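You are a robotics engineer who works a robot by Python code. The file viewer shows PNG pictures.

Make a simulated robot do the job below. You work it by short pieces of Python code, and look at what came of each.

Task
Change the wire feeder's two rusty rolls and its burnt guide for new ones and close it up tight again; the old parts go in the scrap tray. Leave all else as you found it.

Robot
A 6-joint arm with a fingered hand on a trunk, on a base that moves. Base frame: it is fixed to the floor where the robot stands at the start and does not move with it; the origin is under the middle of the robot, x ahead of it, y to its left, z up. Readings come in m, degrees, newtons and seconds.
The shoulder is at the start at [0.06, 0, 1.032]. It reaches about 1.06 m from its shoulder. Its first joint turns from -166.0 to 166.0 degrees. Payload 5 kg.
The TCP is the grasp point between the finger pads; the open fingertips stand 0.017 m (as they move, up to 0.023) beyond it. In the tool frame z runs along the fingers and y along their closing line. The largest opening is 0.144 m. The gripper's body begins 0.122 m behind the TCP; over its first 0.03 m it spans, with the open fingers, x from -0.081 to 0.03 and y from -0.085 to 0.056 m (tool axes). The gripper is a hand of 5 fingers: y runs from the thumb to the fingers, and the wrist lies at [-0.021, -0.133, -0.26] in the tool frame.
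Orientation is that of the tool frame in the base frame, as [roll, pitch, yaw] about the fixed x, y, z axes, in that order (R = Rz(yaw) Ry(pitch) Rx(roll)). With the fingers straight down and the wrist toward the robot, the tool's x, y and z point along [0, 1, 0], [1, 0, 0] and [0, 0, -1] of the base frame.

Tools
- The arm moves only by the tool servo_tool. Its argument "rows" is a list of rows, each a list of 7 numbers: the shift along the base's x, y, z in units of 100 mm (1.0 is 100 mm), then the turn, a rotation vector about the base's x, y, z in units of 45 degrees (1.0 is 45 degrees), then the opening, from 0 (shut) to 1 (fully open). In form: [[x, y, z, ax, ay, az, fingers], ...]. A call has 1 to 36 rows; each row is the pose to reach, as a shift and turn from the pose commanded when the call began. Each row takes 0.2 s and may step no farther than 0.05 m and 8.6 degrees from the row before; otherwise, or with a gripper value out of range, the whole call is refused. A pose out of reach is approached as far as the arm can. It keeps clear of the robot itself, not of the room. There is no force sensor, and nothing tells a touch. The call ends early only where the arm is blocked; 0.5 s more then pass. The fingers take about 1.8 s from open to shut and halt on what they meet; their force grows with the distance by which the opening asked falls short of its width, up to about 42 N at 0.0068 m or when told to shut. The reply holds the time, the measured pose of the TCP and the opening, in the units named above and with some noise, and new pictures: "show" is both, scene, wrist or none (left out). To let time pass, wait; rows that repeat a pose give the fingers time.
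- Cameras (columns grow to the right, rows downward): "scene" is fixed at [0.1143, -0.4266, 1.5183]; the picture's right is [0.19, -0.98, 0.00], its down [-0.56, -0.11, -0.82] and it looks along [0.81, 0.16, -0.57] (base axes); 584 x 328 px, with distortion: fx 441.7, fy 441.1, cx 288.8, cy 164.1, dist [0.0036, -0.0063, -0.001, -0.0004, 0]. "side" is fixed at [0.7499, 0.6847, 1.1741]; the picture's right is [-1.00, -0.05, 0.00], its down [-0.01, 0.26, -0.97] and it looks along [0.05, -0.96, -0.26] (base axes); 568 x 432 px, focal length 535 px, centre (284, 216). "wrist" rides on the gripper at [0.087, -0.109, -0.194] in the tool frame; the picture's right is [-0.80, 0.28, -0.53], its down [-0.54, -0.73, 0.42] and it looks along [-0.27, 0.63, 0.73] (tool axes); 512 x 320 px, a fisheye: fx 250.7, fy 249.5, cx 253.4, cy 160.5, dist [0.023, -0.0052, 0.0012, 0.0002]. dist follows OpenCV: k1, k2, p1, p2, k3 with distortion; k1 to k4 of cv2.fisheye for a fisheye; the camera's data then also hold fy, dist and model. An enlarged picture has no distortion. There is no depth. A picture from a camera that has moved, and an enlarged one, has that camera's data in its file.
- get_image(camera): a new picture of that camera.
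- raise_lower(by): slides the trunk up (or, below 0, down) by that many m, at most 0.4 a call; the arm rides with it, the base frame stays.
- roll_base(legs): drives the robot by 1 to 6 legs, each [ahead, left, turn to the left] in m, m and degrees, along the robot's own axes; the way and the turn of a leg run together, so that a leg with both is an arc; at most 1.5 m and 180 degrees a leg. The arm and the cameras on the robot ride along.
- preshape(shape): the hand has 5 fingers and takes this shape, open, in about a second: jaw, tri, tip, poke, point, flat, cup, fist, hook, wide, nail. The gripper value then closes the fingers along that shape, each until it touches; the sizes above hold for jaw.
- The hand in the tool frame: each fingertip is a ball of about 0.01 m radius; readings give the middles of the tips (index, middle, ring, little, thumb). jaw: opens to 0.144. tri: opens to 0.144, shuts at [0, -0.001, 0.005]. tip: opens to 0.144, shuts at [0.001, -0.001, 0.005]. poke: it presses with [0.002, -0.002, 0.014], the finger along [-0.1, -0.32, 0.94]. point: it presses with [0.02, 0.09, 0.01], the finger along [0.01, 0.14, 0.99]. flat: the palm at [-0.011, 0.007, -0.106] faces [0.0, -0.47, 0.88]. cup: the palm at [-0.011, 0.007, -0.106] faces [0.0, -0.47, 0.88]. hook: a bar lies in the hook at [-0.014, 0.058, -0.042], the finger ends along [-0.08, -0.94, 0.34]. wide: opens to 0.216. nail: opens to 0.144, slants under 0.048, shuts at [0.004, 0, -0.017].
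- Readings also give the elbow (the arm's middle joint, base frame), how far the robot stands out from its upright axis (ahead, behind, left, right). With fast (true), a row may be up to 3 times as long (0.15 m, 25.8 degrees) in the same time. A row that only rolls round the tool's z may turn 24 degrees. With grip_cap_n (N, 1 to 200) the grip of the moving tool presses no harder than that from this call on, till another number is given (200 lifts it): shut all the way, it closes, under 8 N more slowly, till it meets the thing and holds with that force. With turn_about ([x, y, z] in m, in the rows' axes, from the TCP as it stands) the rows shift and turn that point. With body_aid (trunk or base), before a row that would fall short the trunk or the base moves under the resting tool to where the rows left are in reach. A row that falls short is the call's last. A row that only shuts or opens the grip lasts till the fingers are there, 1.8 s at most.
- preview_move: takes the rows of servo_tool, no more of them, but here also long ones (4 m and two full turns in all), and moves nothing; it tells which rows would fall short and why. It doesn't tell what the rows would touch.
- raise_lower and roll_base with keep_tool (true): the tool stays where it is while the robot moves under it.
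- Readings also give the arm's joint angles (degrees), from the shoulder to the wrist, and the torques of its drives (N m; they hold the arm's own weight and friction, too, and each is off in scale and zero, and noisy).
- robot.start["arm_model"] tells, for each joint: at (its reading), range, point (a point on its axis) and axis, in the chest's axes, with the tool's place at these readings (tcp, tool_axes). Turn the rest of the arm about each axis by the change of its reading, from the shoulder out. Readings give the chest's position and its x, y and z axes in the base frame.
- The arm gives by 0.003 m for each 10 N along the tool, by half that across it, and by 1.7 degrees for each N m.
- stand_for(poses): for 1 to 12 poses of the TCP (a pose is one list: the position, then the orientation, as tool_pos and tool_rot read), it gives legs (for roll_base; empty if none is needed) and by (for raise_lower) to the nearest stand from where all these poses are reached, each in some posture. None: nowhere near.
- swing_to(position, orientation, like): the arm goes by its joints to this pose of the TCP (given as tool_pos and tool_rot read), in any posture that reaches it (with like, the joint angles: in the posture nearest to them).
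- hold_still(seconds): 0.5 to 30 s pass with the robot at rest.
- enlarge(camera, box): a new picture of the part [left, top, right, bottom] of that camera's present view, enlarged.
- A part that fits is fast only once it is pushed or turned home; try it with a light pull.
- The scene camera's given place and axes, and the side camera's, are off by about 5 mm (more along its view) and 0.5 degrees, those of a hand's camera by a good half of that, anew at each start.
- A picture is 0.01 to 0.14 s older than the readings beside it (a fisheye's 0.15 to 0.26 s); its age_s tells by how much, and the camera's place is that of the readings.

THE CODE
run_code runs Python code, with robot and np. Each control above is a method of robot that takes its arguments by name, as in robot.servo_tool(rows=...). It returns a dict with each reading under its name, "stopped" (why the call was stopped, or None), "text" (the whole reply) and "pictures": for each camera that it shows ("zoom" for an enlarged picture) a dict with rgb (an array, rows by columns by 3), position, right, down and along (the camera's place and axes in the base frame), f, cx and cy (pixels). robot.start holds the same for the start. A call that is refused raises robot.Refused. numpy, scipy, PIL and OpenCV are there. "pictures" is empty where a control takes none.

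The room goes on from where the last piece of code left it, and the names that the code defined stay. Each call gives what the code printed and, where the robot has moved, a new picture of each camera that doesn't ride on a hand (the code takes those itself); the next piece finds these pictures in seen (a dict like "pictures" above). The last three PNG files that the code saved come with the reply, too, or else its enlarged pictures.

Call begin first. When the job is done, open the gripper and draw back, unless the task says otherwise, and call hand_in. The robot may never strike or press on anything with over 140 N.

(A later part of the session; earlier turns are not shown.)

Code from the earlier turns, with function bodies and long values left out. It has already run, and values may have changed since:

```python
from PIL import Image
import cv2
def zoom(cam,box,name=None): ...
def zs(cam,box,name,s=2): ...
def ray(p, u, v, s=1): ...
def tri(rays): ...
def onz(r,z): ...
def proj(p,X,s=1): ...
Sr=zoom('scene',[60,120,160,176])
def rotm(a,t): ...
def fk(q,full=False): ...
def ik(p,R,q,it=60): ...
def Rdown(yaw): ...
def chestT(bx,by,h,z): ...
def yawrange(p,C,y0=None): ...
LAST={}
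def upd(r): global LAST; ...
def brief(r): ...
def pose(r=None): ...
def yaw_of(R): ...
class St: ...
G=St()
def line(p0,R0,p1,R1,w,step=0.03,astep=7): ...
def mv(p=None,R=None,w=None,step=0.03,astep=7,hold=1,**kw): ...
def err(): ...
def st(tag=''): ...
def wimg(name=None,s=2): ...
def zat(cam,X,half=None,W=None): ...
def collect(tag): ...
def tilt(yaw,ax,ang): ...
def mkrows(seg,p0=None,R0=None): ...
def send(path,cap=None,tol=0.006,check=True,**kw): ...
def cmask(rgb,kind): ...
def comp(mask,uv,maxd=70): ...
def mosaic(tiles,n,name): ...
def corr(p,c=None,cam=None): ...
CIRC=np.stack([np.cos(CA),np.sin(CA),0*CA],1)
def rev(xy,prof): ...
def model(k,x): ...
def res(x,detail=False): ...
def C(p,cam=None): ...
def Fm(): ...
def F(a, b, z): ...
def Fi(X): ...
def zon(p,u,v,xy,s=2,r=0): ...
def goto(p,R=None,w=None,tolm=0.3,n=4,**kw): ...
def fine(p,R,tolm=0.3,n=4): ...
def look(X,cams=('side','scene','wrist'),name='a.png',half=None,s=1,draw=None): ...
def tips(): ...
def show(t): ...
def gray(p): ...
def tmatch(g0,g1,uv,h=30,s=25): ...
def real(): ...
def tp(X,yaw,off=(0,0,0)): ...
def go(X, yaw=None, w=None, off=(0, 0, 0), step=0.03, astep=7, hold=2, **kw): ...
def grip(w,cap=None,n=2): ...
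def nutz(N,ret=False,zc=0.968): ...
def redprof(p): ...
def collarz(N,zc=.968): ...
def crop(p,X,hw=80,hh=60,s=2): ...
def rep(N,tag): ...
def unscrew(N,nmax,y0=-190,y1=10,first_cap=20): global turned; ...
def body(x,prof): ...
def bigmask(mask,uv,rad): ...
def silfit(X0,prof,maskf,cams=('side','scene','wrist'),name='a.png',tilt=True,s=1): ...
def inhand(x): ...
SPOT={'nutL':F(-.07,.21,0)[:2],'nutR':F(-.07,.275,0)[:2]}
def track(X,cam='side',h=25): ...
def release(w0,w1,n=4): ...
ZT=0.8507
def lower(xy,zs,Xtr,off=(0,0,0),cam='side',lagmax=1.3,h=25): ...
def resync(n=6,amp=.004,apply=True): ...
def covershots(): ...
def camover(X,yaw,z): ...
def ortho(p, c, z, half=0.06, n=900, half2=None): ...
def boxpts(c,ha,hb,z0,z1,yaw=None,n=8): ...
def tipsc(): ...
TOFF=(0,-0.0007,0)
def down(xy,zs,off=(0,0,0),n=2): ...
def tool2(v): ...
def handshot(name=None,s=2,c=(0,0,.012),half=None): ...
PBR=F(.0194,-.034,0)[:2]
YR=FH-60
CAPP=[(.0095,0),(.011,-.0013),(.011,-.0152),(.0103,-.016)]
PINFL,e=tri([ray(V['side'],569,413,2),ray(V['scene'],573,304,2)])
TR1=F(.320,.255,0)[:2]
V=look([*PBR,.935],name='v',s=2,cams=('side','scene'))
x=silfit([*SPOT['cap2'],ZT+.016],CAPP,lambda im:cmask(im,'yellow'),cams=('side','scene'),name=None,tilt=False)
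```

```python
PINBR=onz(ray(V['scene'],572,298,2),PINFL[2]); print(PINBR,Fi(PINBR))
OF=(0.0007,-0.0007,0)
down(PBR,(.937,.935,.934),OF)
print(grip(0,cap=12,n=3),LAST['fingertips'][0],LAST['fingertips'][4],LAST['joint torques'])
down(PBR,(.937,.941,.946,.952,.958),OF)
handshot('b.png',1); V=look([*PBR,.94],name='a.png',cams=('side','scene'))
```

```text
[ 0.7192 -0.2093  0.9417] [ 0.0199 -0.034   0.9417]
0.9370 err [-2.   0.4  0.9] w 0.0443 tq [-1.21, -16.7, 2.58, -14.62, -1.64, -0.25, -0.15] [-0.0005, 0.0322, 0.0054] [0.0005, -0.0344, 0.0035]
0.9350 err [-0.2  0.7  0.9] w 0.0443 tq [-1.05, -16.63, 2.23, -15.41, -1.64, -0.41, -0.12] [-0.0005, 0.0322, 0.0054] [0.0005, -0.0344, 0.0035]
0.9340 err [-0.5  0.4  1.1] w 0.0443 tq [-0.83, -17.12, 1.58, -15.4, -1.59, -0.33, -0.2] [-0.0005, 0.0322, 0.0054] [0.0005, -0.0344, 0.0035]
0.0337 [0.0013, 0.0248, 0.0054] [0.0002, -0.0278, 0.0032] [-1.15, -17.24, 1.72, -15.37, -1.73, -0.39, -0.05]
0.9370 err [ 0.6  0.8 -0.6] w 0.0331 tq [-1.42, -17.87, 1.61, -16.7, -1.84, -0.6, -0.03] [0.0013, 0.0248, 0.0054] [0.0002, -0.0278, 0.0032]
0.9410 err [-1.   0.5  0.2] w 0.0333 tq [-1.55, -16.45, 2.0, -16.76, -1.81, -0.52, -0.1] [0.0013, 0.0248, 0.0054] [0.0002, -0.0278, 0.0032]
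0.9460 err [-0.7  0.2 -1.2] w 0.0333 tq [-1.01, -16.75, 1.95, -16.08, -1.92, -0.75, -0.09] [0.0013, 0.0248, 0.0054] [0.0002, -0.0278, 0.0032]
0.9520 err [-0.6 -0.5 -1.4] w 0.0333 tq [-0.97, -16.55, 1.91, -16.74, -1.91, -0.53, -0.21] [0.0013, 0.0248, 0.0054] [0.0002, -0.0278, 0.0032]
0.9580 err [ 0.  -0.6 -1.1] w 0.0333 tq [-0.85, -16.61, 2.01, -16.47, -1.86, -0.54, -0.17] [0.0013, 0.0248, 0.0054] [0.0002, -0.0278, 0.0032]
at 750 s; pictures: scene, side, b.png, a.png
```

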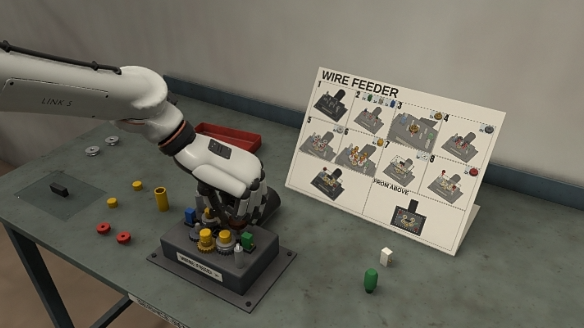

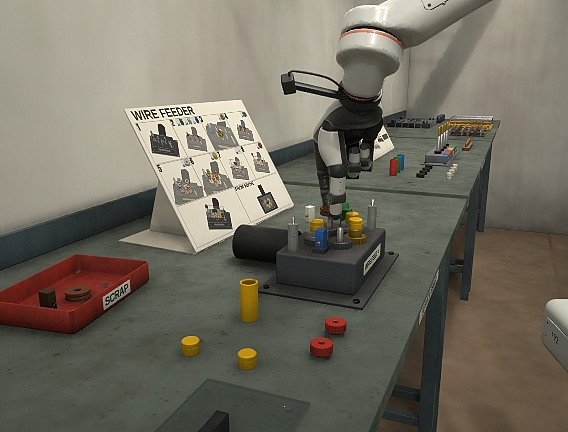

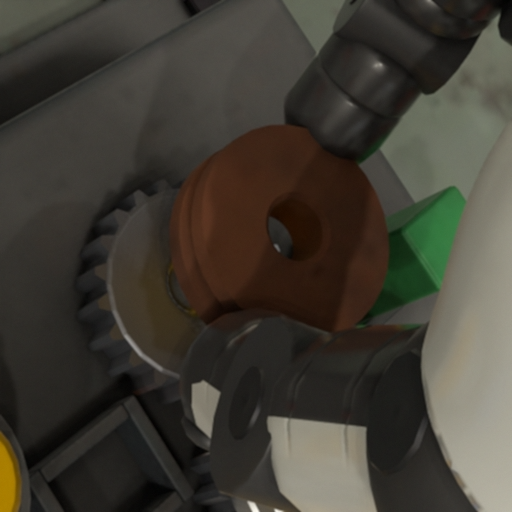

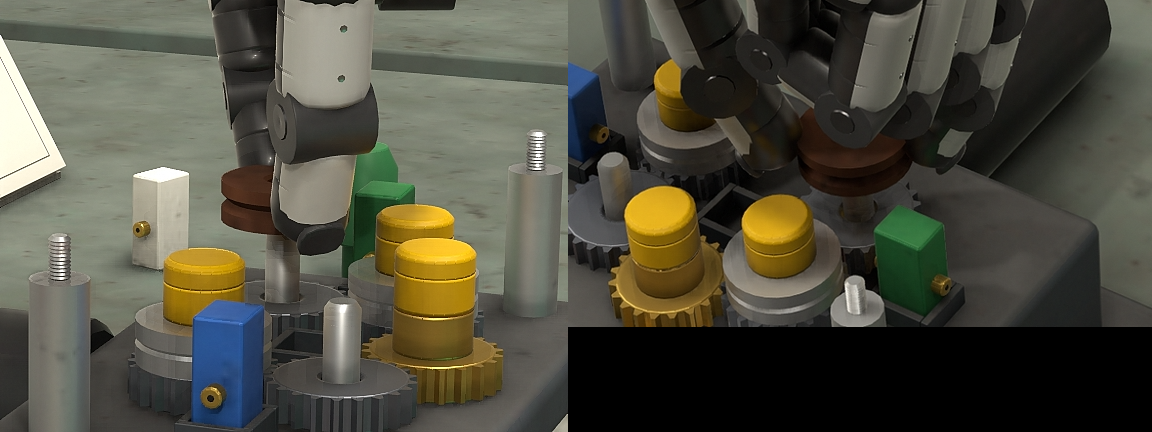

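```python
go([*PBR,.98],off=OF,step=.006,hold=0); go([*PBR,1.02],off=OF,step=.015,hold=0)
TR2=F(.323,.207,0)[:2]
go(F(.15,.15,1.02),-40,step=.02,hold=0)
go([*TR2,1.0],-22,step=.02,hold=0); go([*TR2,.915],step=.02); st()
V=look([*TR2,.88],name='a.png')
down(TR2,(.895,.885,.879,.875,.873,.872))
V=look([*TR2,.87],name='b.png')
```

```text
t 759.1 pos [ 1.0853 -0.0863  0.9155] yaw -22.0 w 0.0316 err [-1.4  0.8  0.5] [0.13 0.06 0.  ] q [7.7, 44.5, 0.0, 62.0, -25.2, 44.4, 10.8]
0.8950 err [0.5 0.3 0.6] w 0.0319 tq [-1.09, -34.89, 1.65, -18.17, -0.43, -2.03, -0.17] [0.0013, 0.0248, 0.0054] [-0.0014, -0.0272, 0.0032]
0.8850 err [-1.2 -1.   0.6] w 0.0331 tq [-1.42, -35.9, 1.43, -18.0, -0.4, -1.98, -0.18] [0.0013, 0.0248, 0.0054] [-0.0003, -0.0273, 0.0035]
0.8790 err [-1.7  0.4  0.7] w 0.0331 tq [-1.81, -35.57, 2.04, -17.44, -0.38, -1.98, -0.12] [0.0013, 0.0248, 0.0054] [-0.0003, -0.0273, 0.0035]
0.8750 err [-0.6 -1.1 -0.2] w 0.0328 tq [-0.86, -35.02, 1.94, -17.68, -0.31, -2.0, -0.1] [0.0013, 0.0248, 0.0054] [0.0009, -0.027, 0.0042]
0.8730 err [-0.6 -1.3  0.6] w 0.0328 tq [-0.46, -34.94, 1.67, -17.79, -0.3, -1.93, -0.17] [0.0013, 0.0248, 0.0054] [0.0009, -0.027, 0.0042]
0.8720 err [-0.9  0.1  0.2] w 0.0336 tq [-1.02, -35.34, 1.62, -17.73, -0.4, -2.0, -0.2] [0.0013, 0.0248, 0.0054] [0.0004, -0.0266, 0.0037]
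at 765 s; pictures: scene, side, a.png, b.png
```

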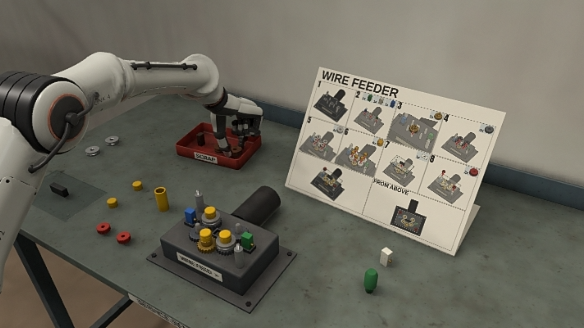

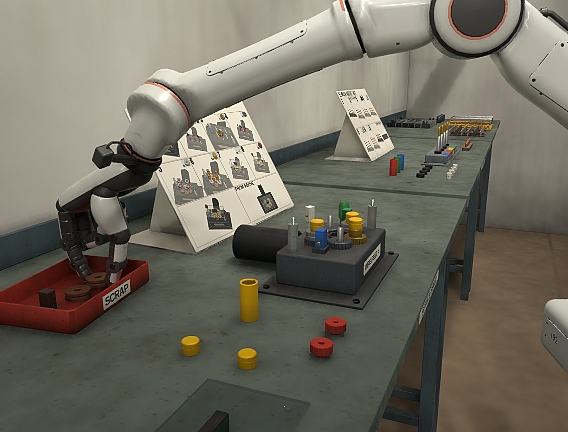

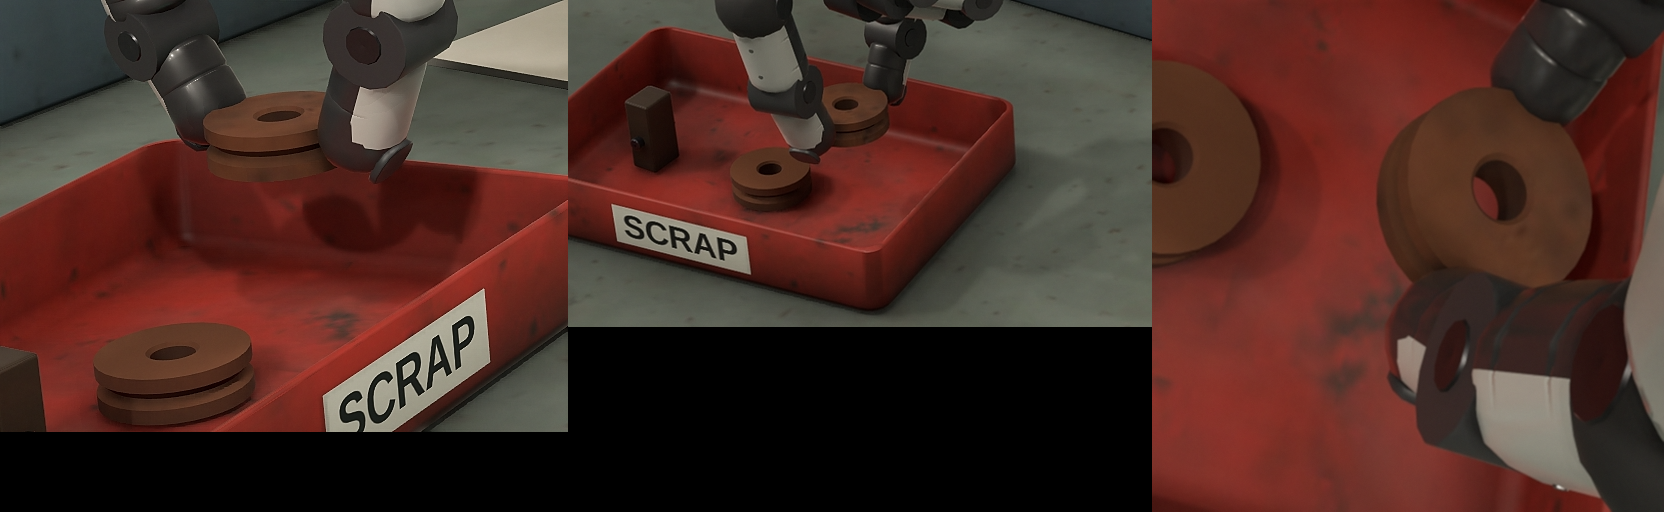

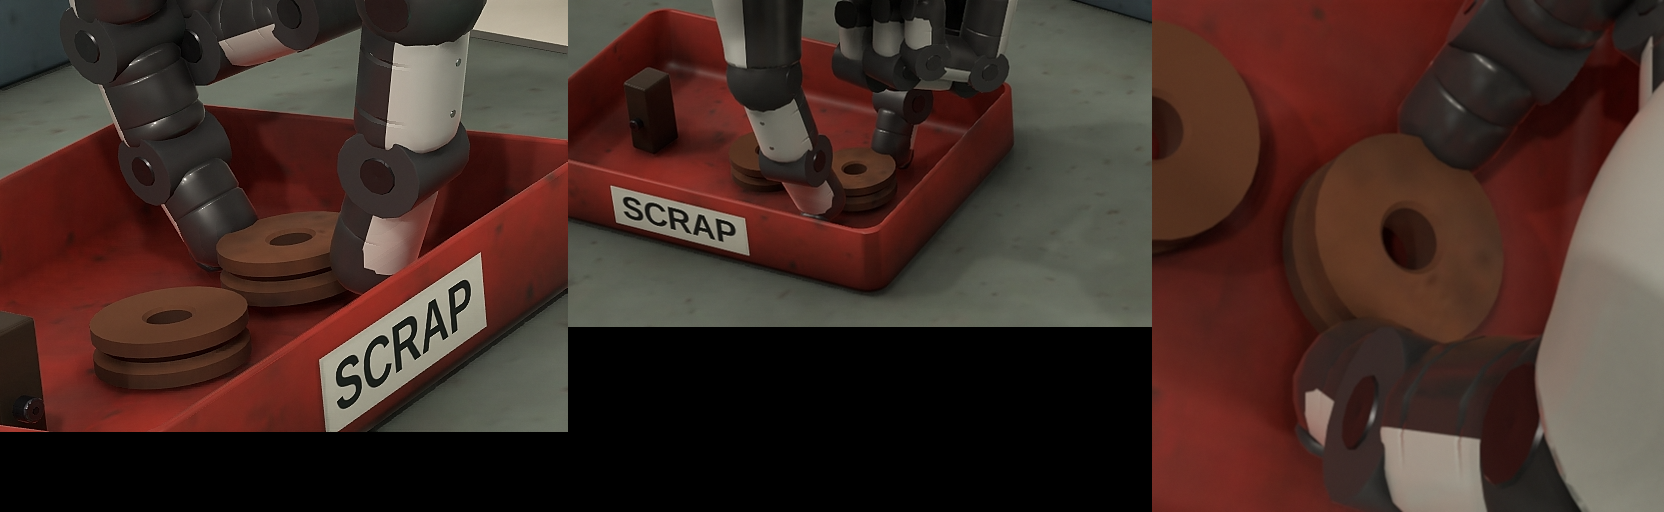

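```python
down(TR2,(.871,))
print(release(.033,.043)); go([*TR2,.92],step=.008,hold=0); go([*TR2,1.0],hold=0)
Src=C(Sr,'scene'); ZR=ZT+.012
R1=onz(ray(Src,377,344,2),ZR); R2=onz(ray(Src,604,224,2),ZR); print(R1,R2)
go([*R1[:2],.99],10,.047,hold=0); go([*R1[:2],.905]); upd(robot.hold_still(seconds=.5)); st()
V=look((R1+R2)/2,name='v',s=2,cams=('scene','wrist'),half=dict(wrist=55),draw=[CIRC[::3]*.0185+R1,CIRC[::3]*.0185+R2,tipsc()])
```

```text
0.8710 err [-0.7 -0.   0.9] w 0.0334 tq [-0.78, -34.0, 1.98, -16.64, -0.38, -1.9, -0.18] [0.0013, 0.0248, 0.0054] [0.0004, -0.0266, 0.0037]
0.0448
[1.0255 0.3066 0.8627] [1.0859 0.2815 0.8627]
 t 775.9 pos [1.0271 0.307  0.9055] yaw 9.8 w 0.046 err [1.6 0.4 0.5] [-0.15  0.28 -0.2 ] q [-20.3, 40.9, 0.0, 69.3, -21.5, 39.2, 7.7]
at 776 s; pictures: scene, side, v0.png, v1.png
```

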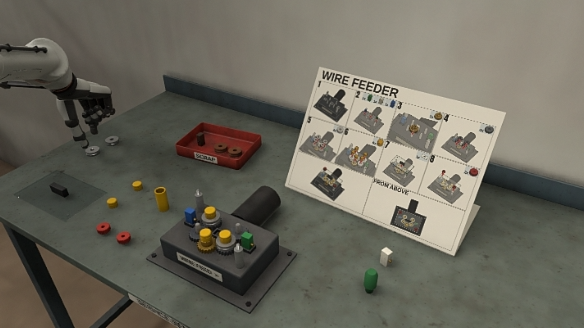

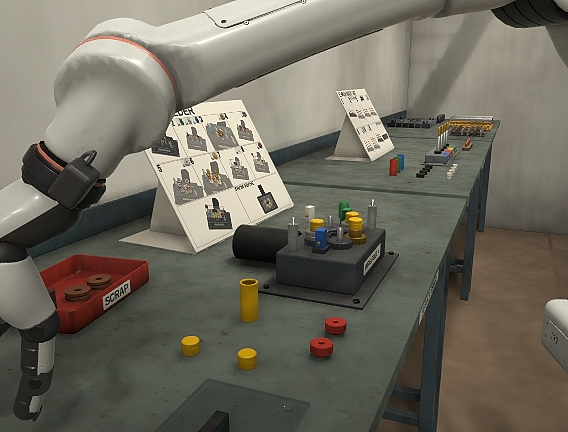

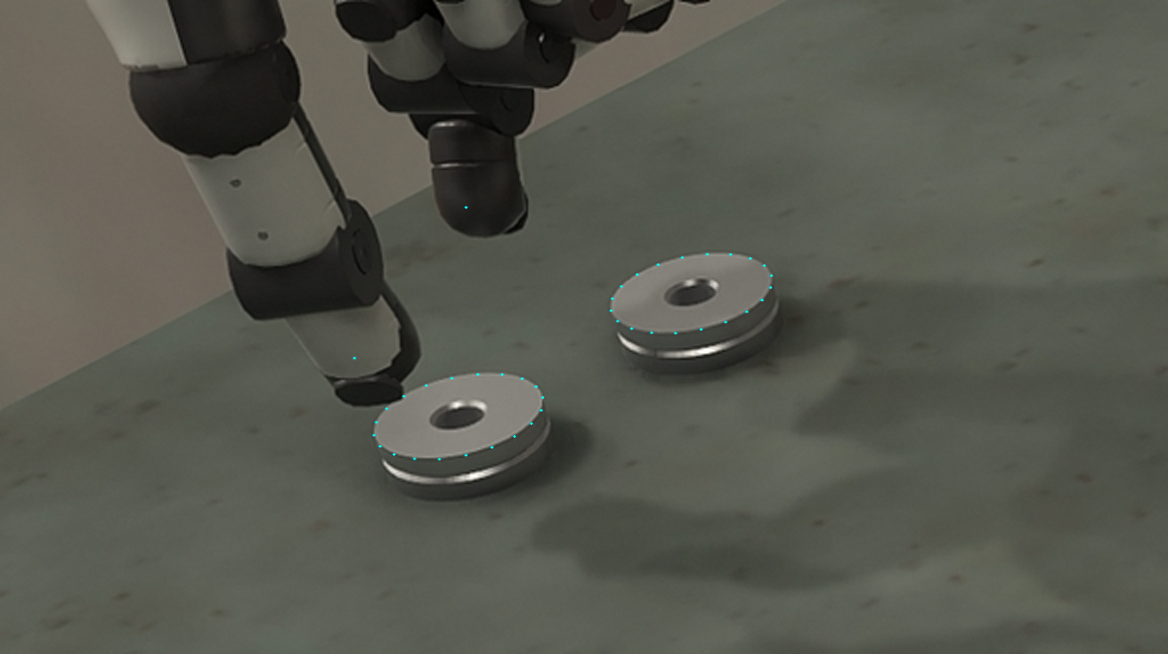

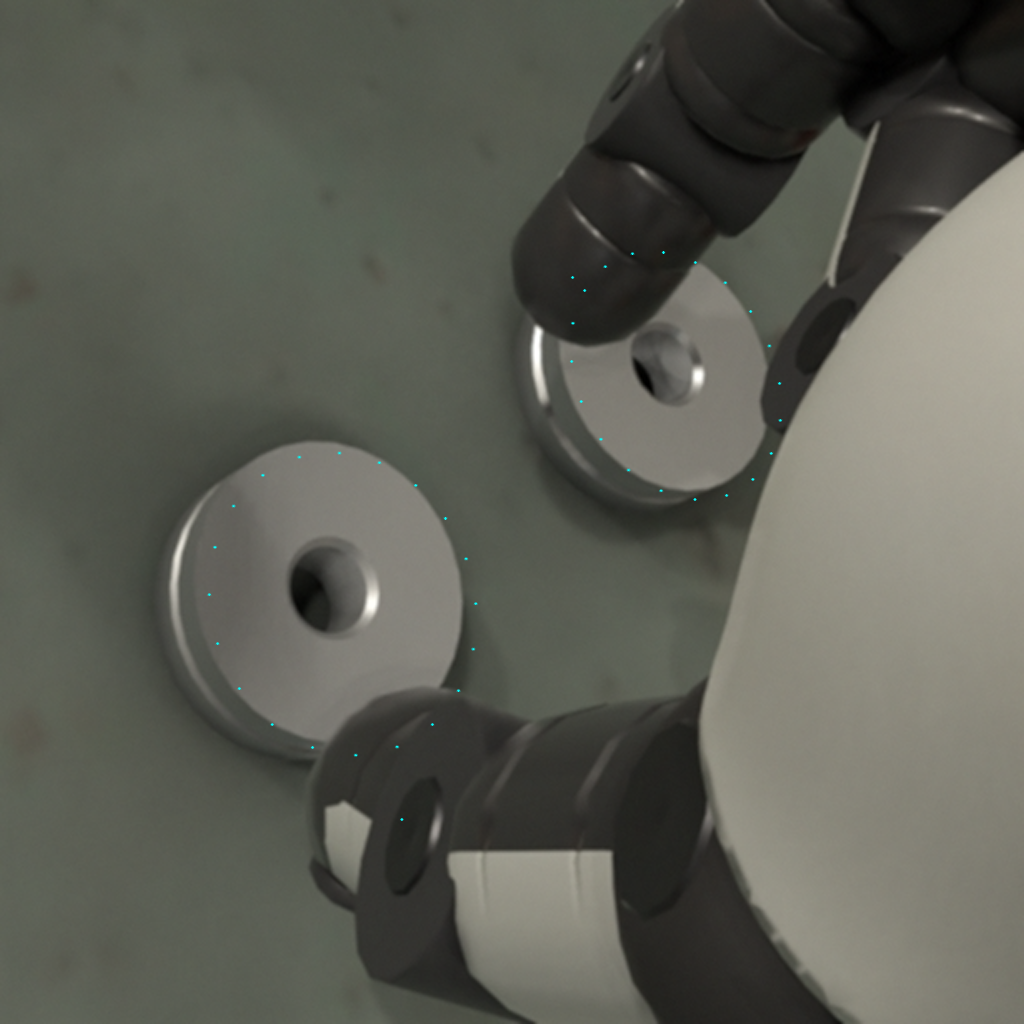

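```python
def wcmd(p):
    # wrist picture re-based on the commanded pose (no reading noise)
    pm,Rm=p['tool']; q=dict(p); M=G.R@Rm.T
    q['position']=G.p+M@(p['position']-pm)
    for k in('right','down','along'): q[k]=M@p[k]
    return q
Wc=wcmd(V['wrist'])
R1w=onz(ray(Wc,333,588,2),ZR); R2w=onz(ray(Wc,668,364,2),ZR); print(R1w,R2w,R1w-R1,R2w-R2)
go([*R1w[:2],.885],off=TOFF); down(R1w,(.876,.872),TOFF); upd(robot.hold_still(seconds=.5))
def wlook(X,draw=(),name='a.png',half=None,s=2):
    p=wcmd(C(zat('wrist',X,half=half))); im=cv2.resize(p['rgb'],None,fx=s,fy=s,interpolation=cv2.INTER_CUBIC)
    for D in draw:
        for u,v in proj(p,D,s): cv2.circle(im,(int(u*16),int(v*16)),20,(0,255,255),-1,cv2.LINE_AA,4)
    Image.fromarray(im).save(name); return p
Wc=wlook(R1w,[CIRC[::2]*.0185+R1w,CIRC[::4]*.0065+R1w,tipsc()])
V=look(R1w,name='v',s=2,cams=('scene',))
```

```text
[1.0237 0.3087 0.8627] [1.0842 0.2835 0.8627] [-0.0017  0.0021  0.    ] [-0.0017  0.002   0.    ]
0.8760 err [ 0.4 -0.4  0.8] w 0.046 tq [-1.25, -33.39, 2.18, -16.9, -0.2, -1.98, -0.13] [0.0015, 0.0333, 0.0057] [0.0002, -0.0346, 0.0049]
0.8720 err [ 0.6 -0.4  1. ] w 0.046 tq [-1.13, -33.34, 2.28, -17.27, -0.22, -2.0, -0.15] [0.0015, 0.0333, 0.0057] [0.0002, -0.0346, 0.0049]
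at 779 s; pictures: scene, side, a.png, v0.png
```

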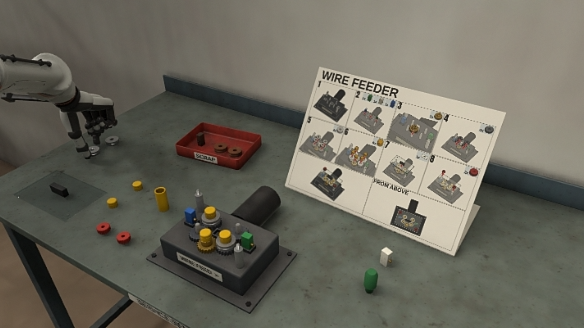

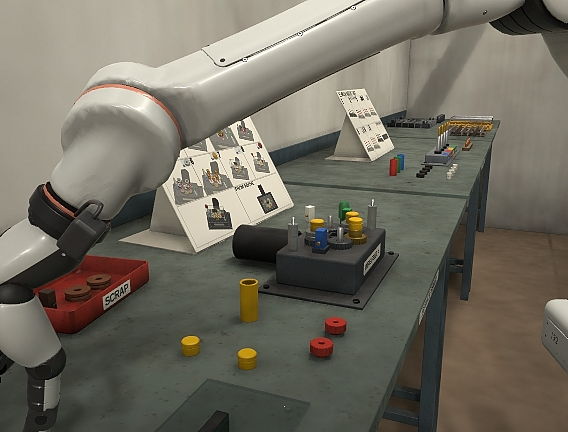

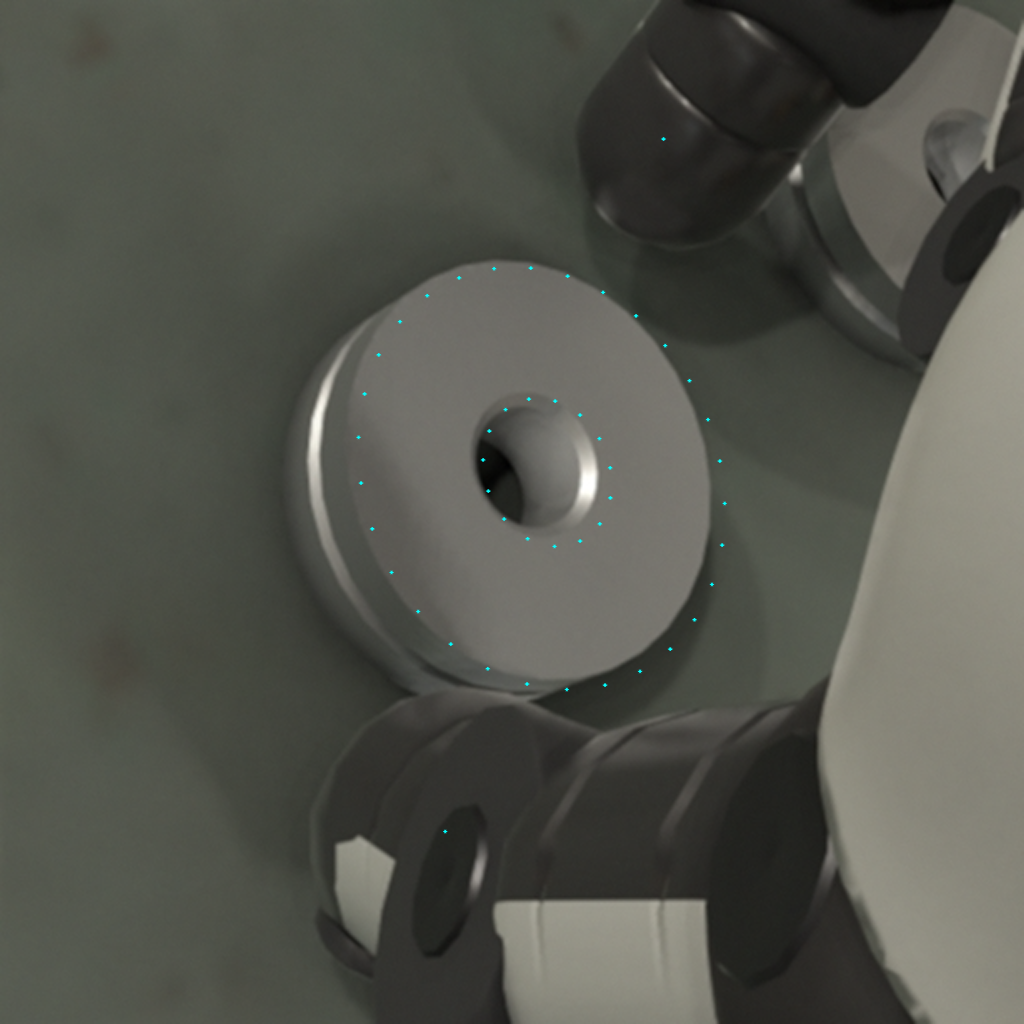

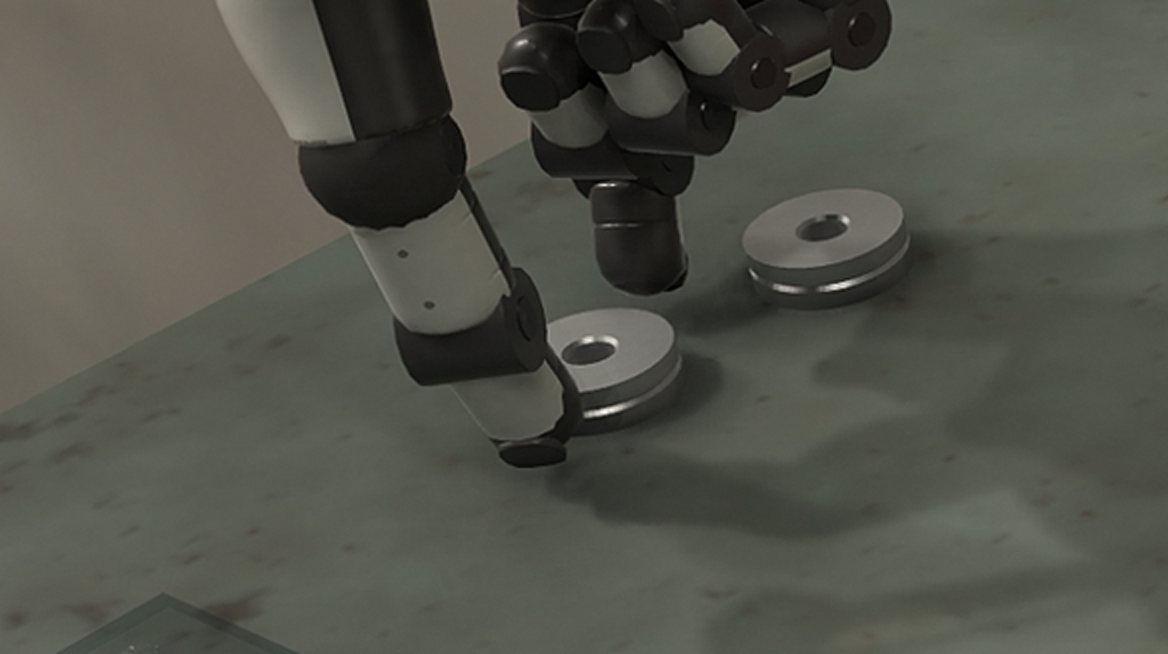

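```python
R1w=onz(ray(Wc,536,466,2),ZR); print(R1w,G.R.T@(R1w-G.p))
OF=(0.0003,-0.0007,0)
down(R1w,(.870,.868,.867,.866,.865),OF)
Wc=wlook(R1w,[CIRC[::2]*.0185+R1w],s=1)
```

```text
[1.0234 0.3099 0.8627] [ 0.0012 -0.0009  0.0093]
0.8700 err [ 0.4 -0.5  0.3] w 0.046 tq [-0.8, -32.6, 1.49, -17.02, -0.17, -1.88, -0.18] [0.0015, 0.0333, 0.0057] [0.0002, -0.0346, 0.0049]
0.8680 err [-0.3 -1.5  0.7] w 0.046 tq [-1.0, -33.92, 2.26, -16.5, -0.17, -1.96, -0.16] [0.0015, 0.0333, 0.0057] [0.0002, -0.0346, 0.0049]
0.8670 err [ 0.3 -0.8  1.1] w 0.0459 tq [-0.57, -32.15, 1.72, -15.79, -0.24, -1.77, -0.17] [0.0015, 0.0333, 0.0057] [0.0002, -0.0346, 0.0049]
0.8660 err [ 0.1 -0.8  2. ] w 0.0464 tq [-0.58, -32.25, 2.08, -16.89, -0.29, -1.76, -0.18] [0.0004, 0.0334, 0.006] [0.0002, -0.0346, 0.0049]
0.8650 err [ 0.3 -0.5  2.9] w 0.0465 tq [-1.67, -31.06, 1.78, -15.89, -0.1, -1.6, -0.06] [0.0004, 0.0334, 0.006] [0.0002, -0.0346, 0.0049]
at 782 s; pictures: scene, side, a.png
```

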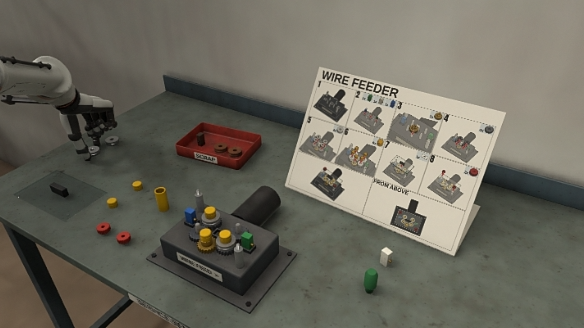

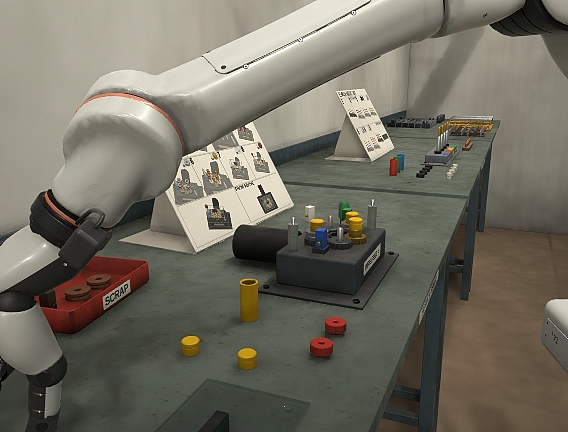

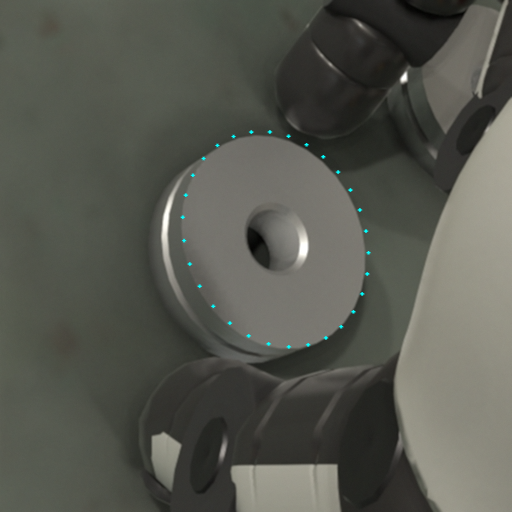

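```python
down(R1w,(.8662,),OF)
print(grip(0,cap=10,n=3),LAST['fingertips'][0],LAST['fingertips'][4])
def hs(): return handshot()['rgb']
tiles=[hs()]
down(R1w,(.868,.871,.874),OF); upd(robot.hold_still(seconds=.5)); tiles.append(hs())
upd(robot.hold_still(seconds=12)); tiles.append(hs()); print(LAST['grip_width'])
mosaic(tiles,3,'a.png')
V=look(R1w,name='v',s=2,cams=('scene',))
```

```text
0.8662 err [ 0.3 -0.4  1.7] w 0.049 tq [-2.24, -32.13, 1.56, -15.78, -0.19, -1.74, -0.2] [0.0004, 0.0334, 0.006] [0.0002, -0.0346, 0.0049]
0.0272 [0.0004, 0.0241, 0.0057] [-0.0009, -0.0289, 0.0035]
0.8680 err [-0.8 -0.1  1.3] w 0.0272 tq [-0.43, -31.59, 2.05, -16.33, -0.18, -1.66, -0.27] [0.0004, 0.0241, 0.0057] [0.001, -0.0283, 0.004]
0.8710 err [-0.6  1.6  0.6] w 0.0269 tq [-0.78, -33.47, 1.98, -17.63, -0.23, -1.94, -0.21] [0.0004, 0.0241, 0.0057] [0.0014, -0.0283, 0.004]
0.8740 err [-0.3 -0.1  0.2] w 0.0269 tq [-1.4, -33.52, 2.01, -17.36, -0.12, -1.96, -0.14] [0.0004, 0.0241, 0.0057] [0.0014, -0.0283, 0.004]
0.0269
at 800 s; pictures: scene, side, a.png, v0.png
```

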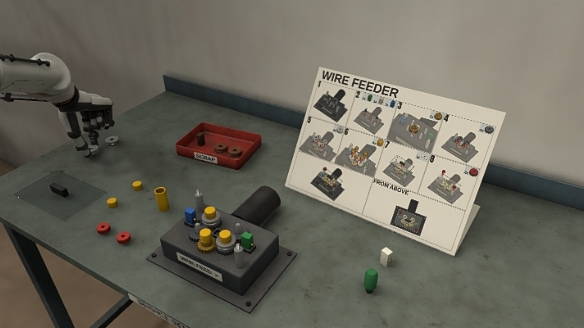

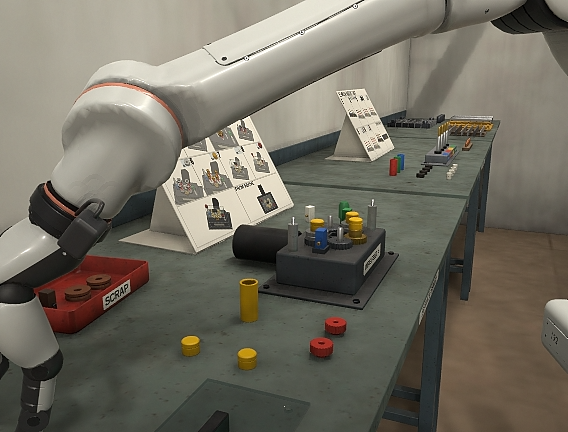

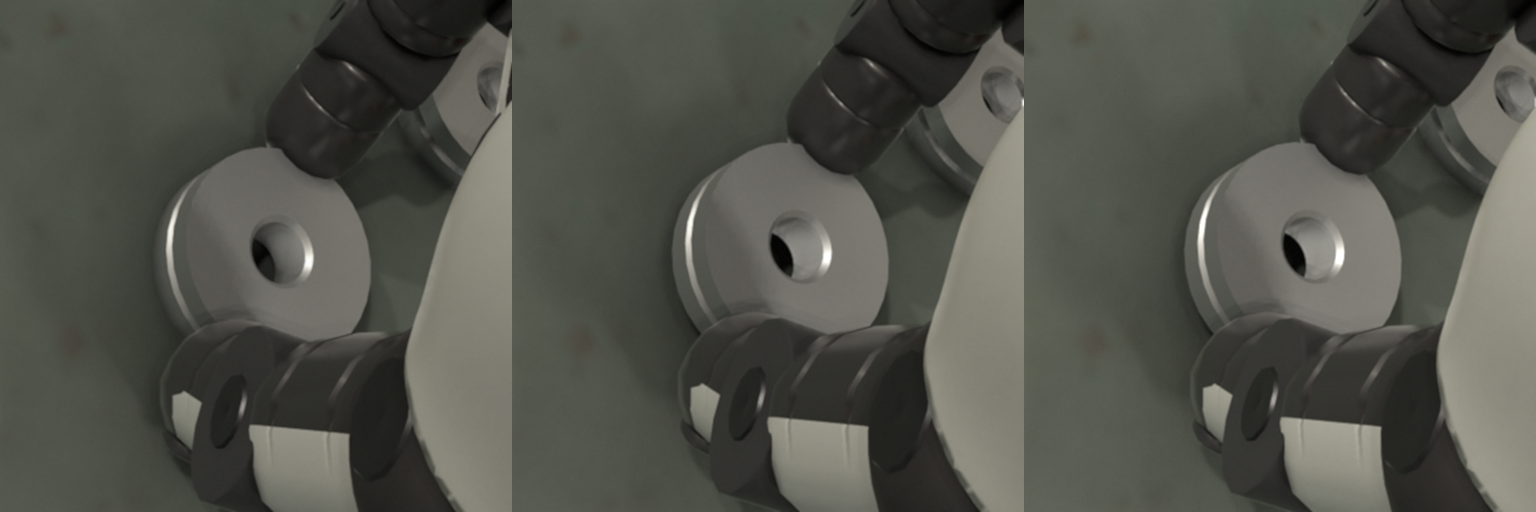

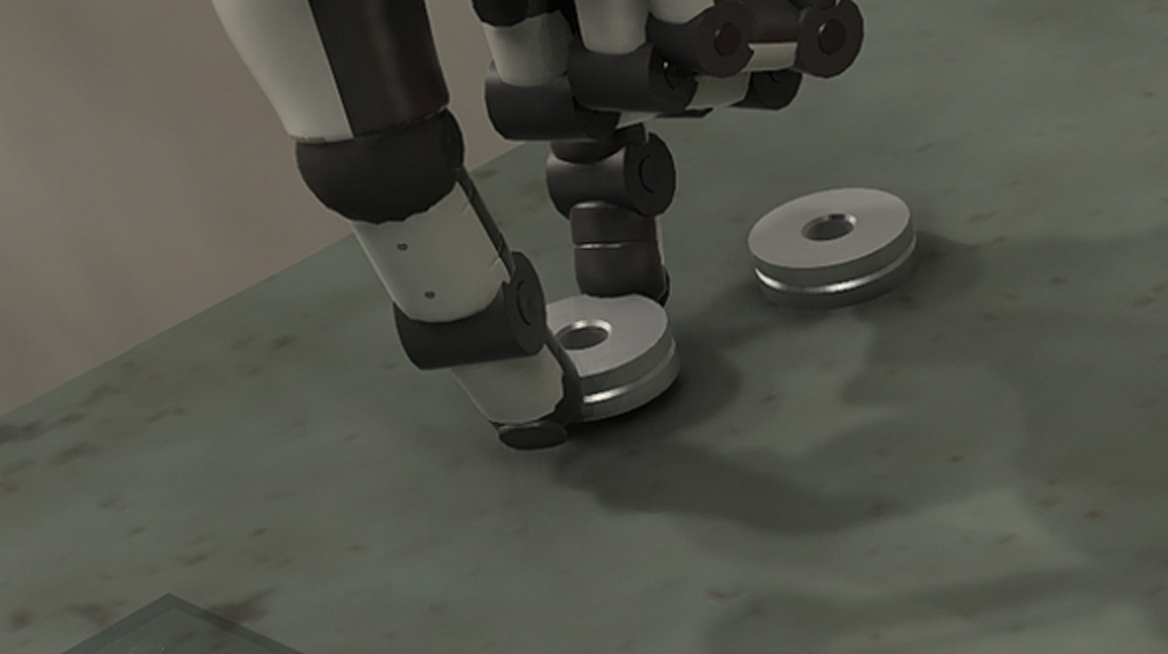

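```python
go([*R1w[:2],.93],off=OF,step=.01,hold=0); go(F(.10,.3,.985),-20,step=.015,hold=0); go(F(.06,.12,1.01),-20,step=.015,hold=0)
go([*PBR,1.0],-20,step=.015); upd(robot.hold_still(seconds=.5)); st()
ROLLP=[(.0065,0),(.0183,0),(.0183,-.012)]
V=look(tool2((0,0,.008)),name='v',s=2,draw=[body(np.r_[tool2((0,-.001,.005)),0,0],ROLLP)[::3]])
```

```text
t 813.0 pos [ 0.7157 -0.2108  1.0019] yaw -20.0 w 0.0 err [-3.  -1.8  1.9] [0.03 0.09 0.  ] q [35.6, -9.0, 0.0, 122.1, 8.1, 37.5, -37.5]
at 813 s; pictures: scene, side, v0.png, v1.png, v2.png
```

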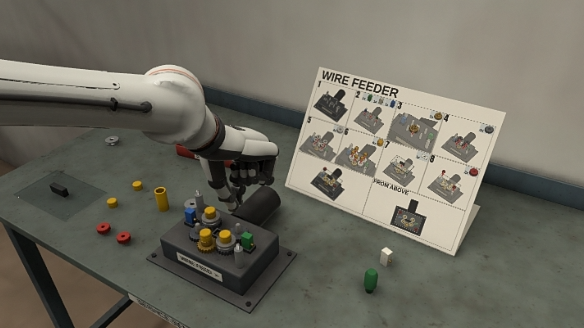

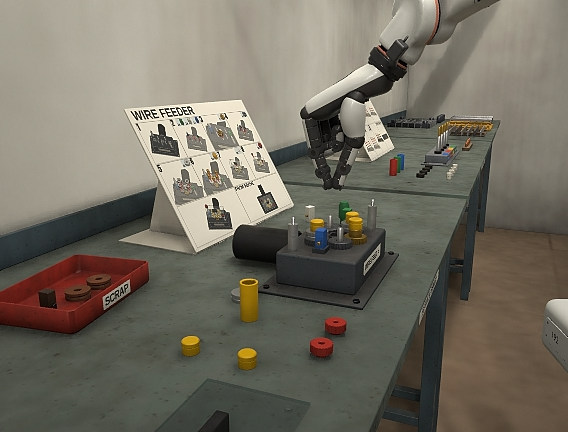

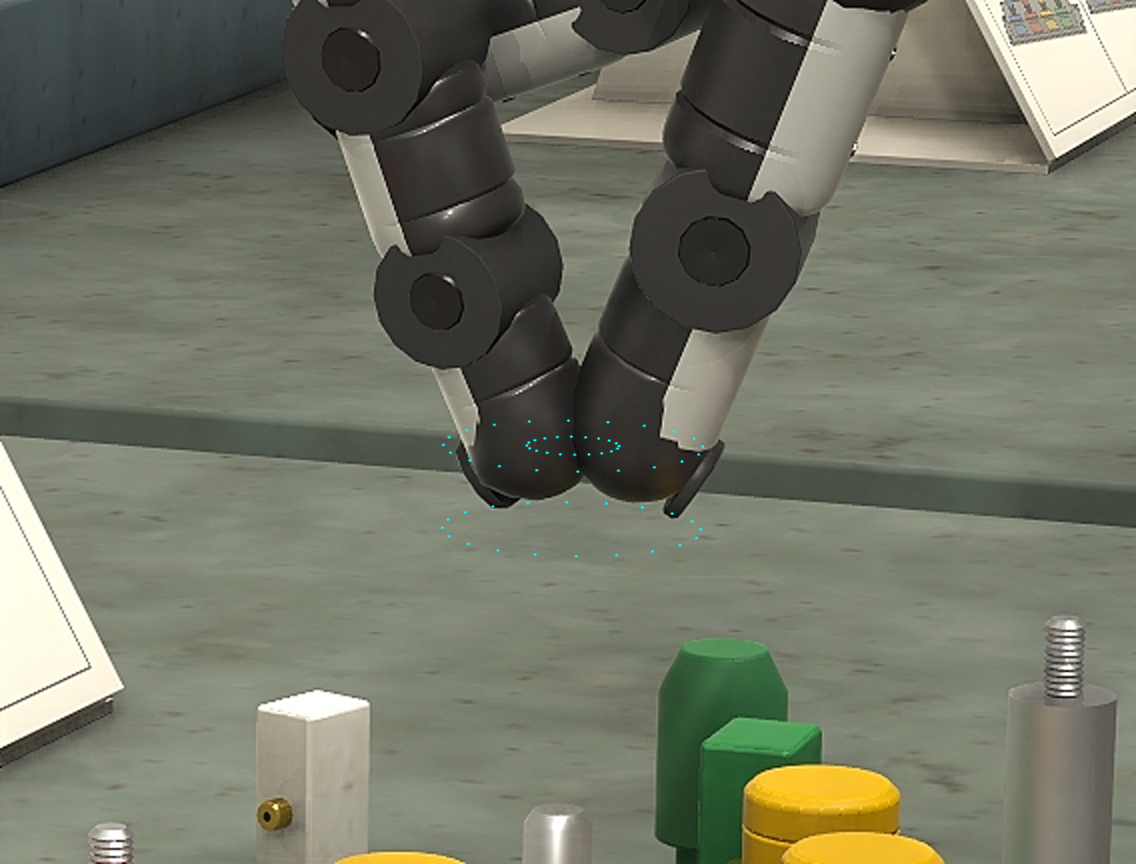

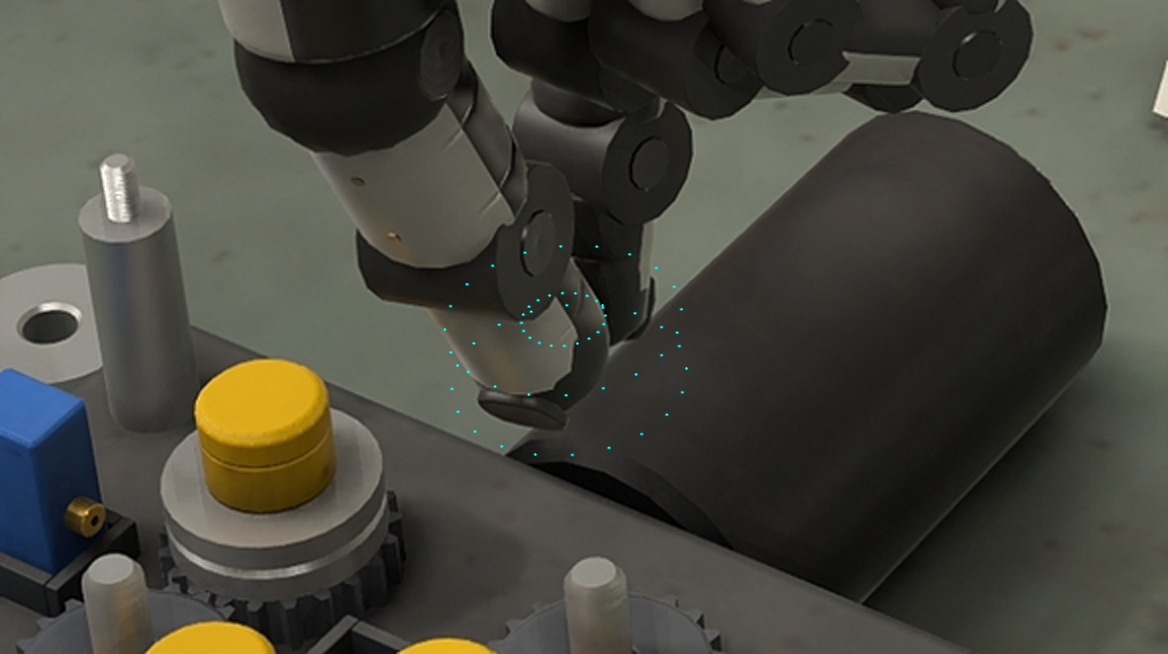

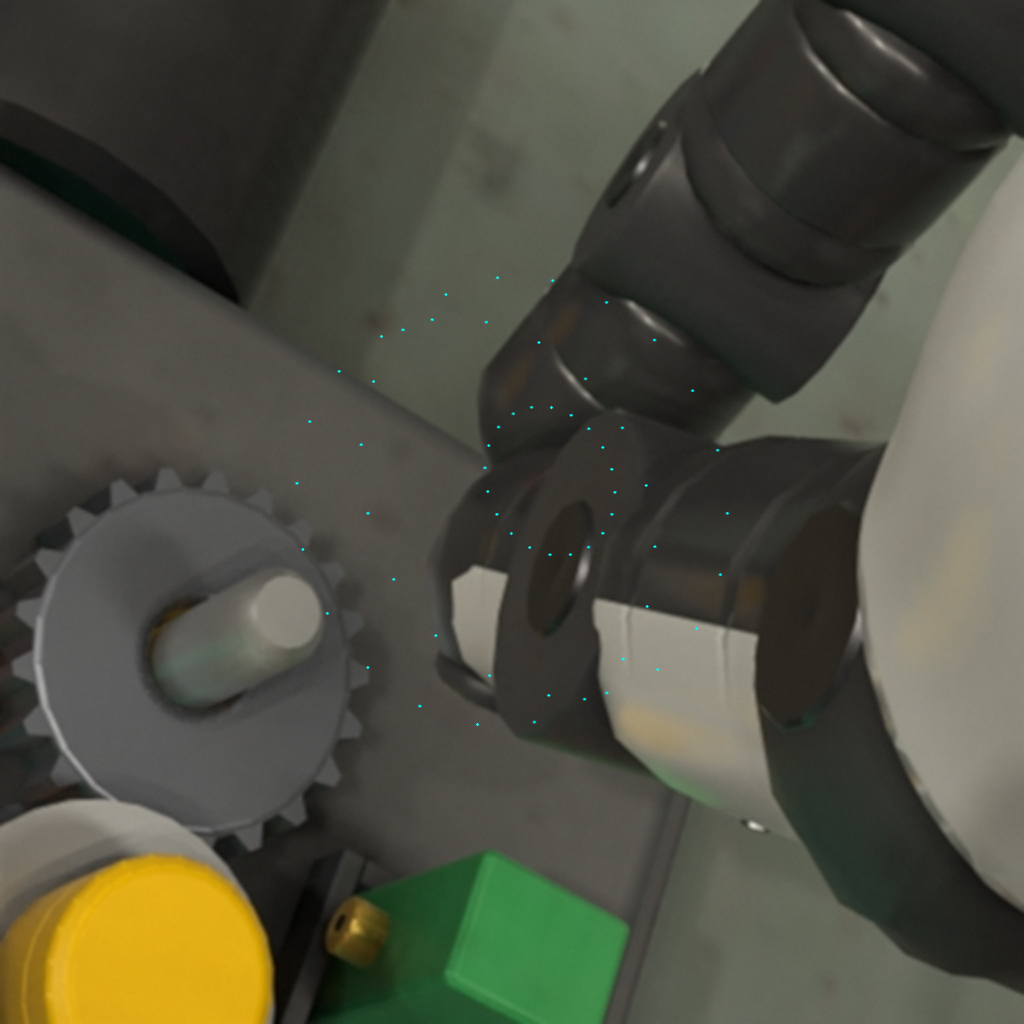

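```python
go([*PBR,1.03],-20,0.047); go(camover(F(.07,.15,0),-20,1.05)+[-.03,.03,0],-20); upd(robot.hold_still(seconds=.5))
V=look(F(.07,.16,.865),name='v',s=2,half=dict(wrist=60))
x=silfit([.836,.0118,.9054],[(.0118,0),(.0124,-.0006),(.0124,-.0542)],lambda im:cmask(im,'yellow'),cams=('scene','side'),tilt=False,name=None); print('tube',x[:3])
```

```text
tube [0.836  0.0117 0.9055]
at 818 s; pictures: scene, side, v0.png, v1.png, v2.png
```

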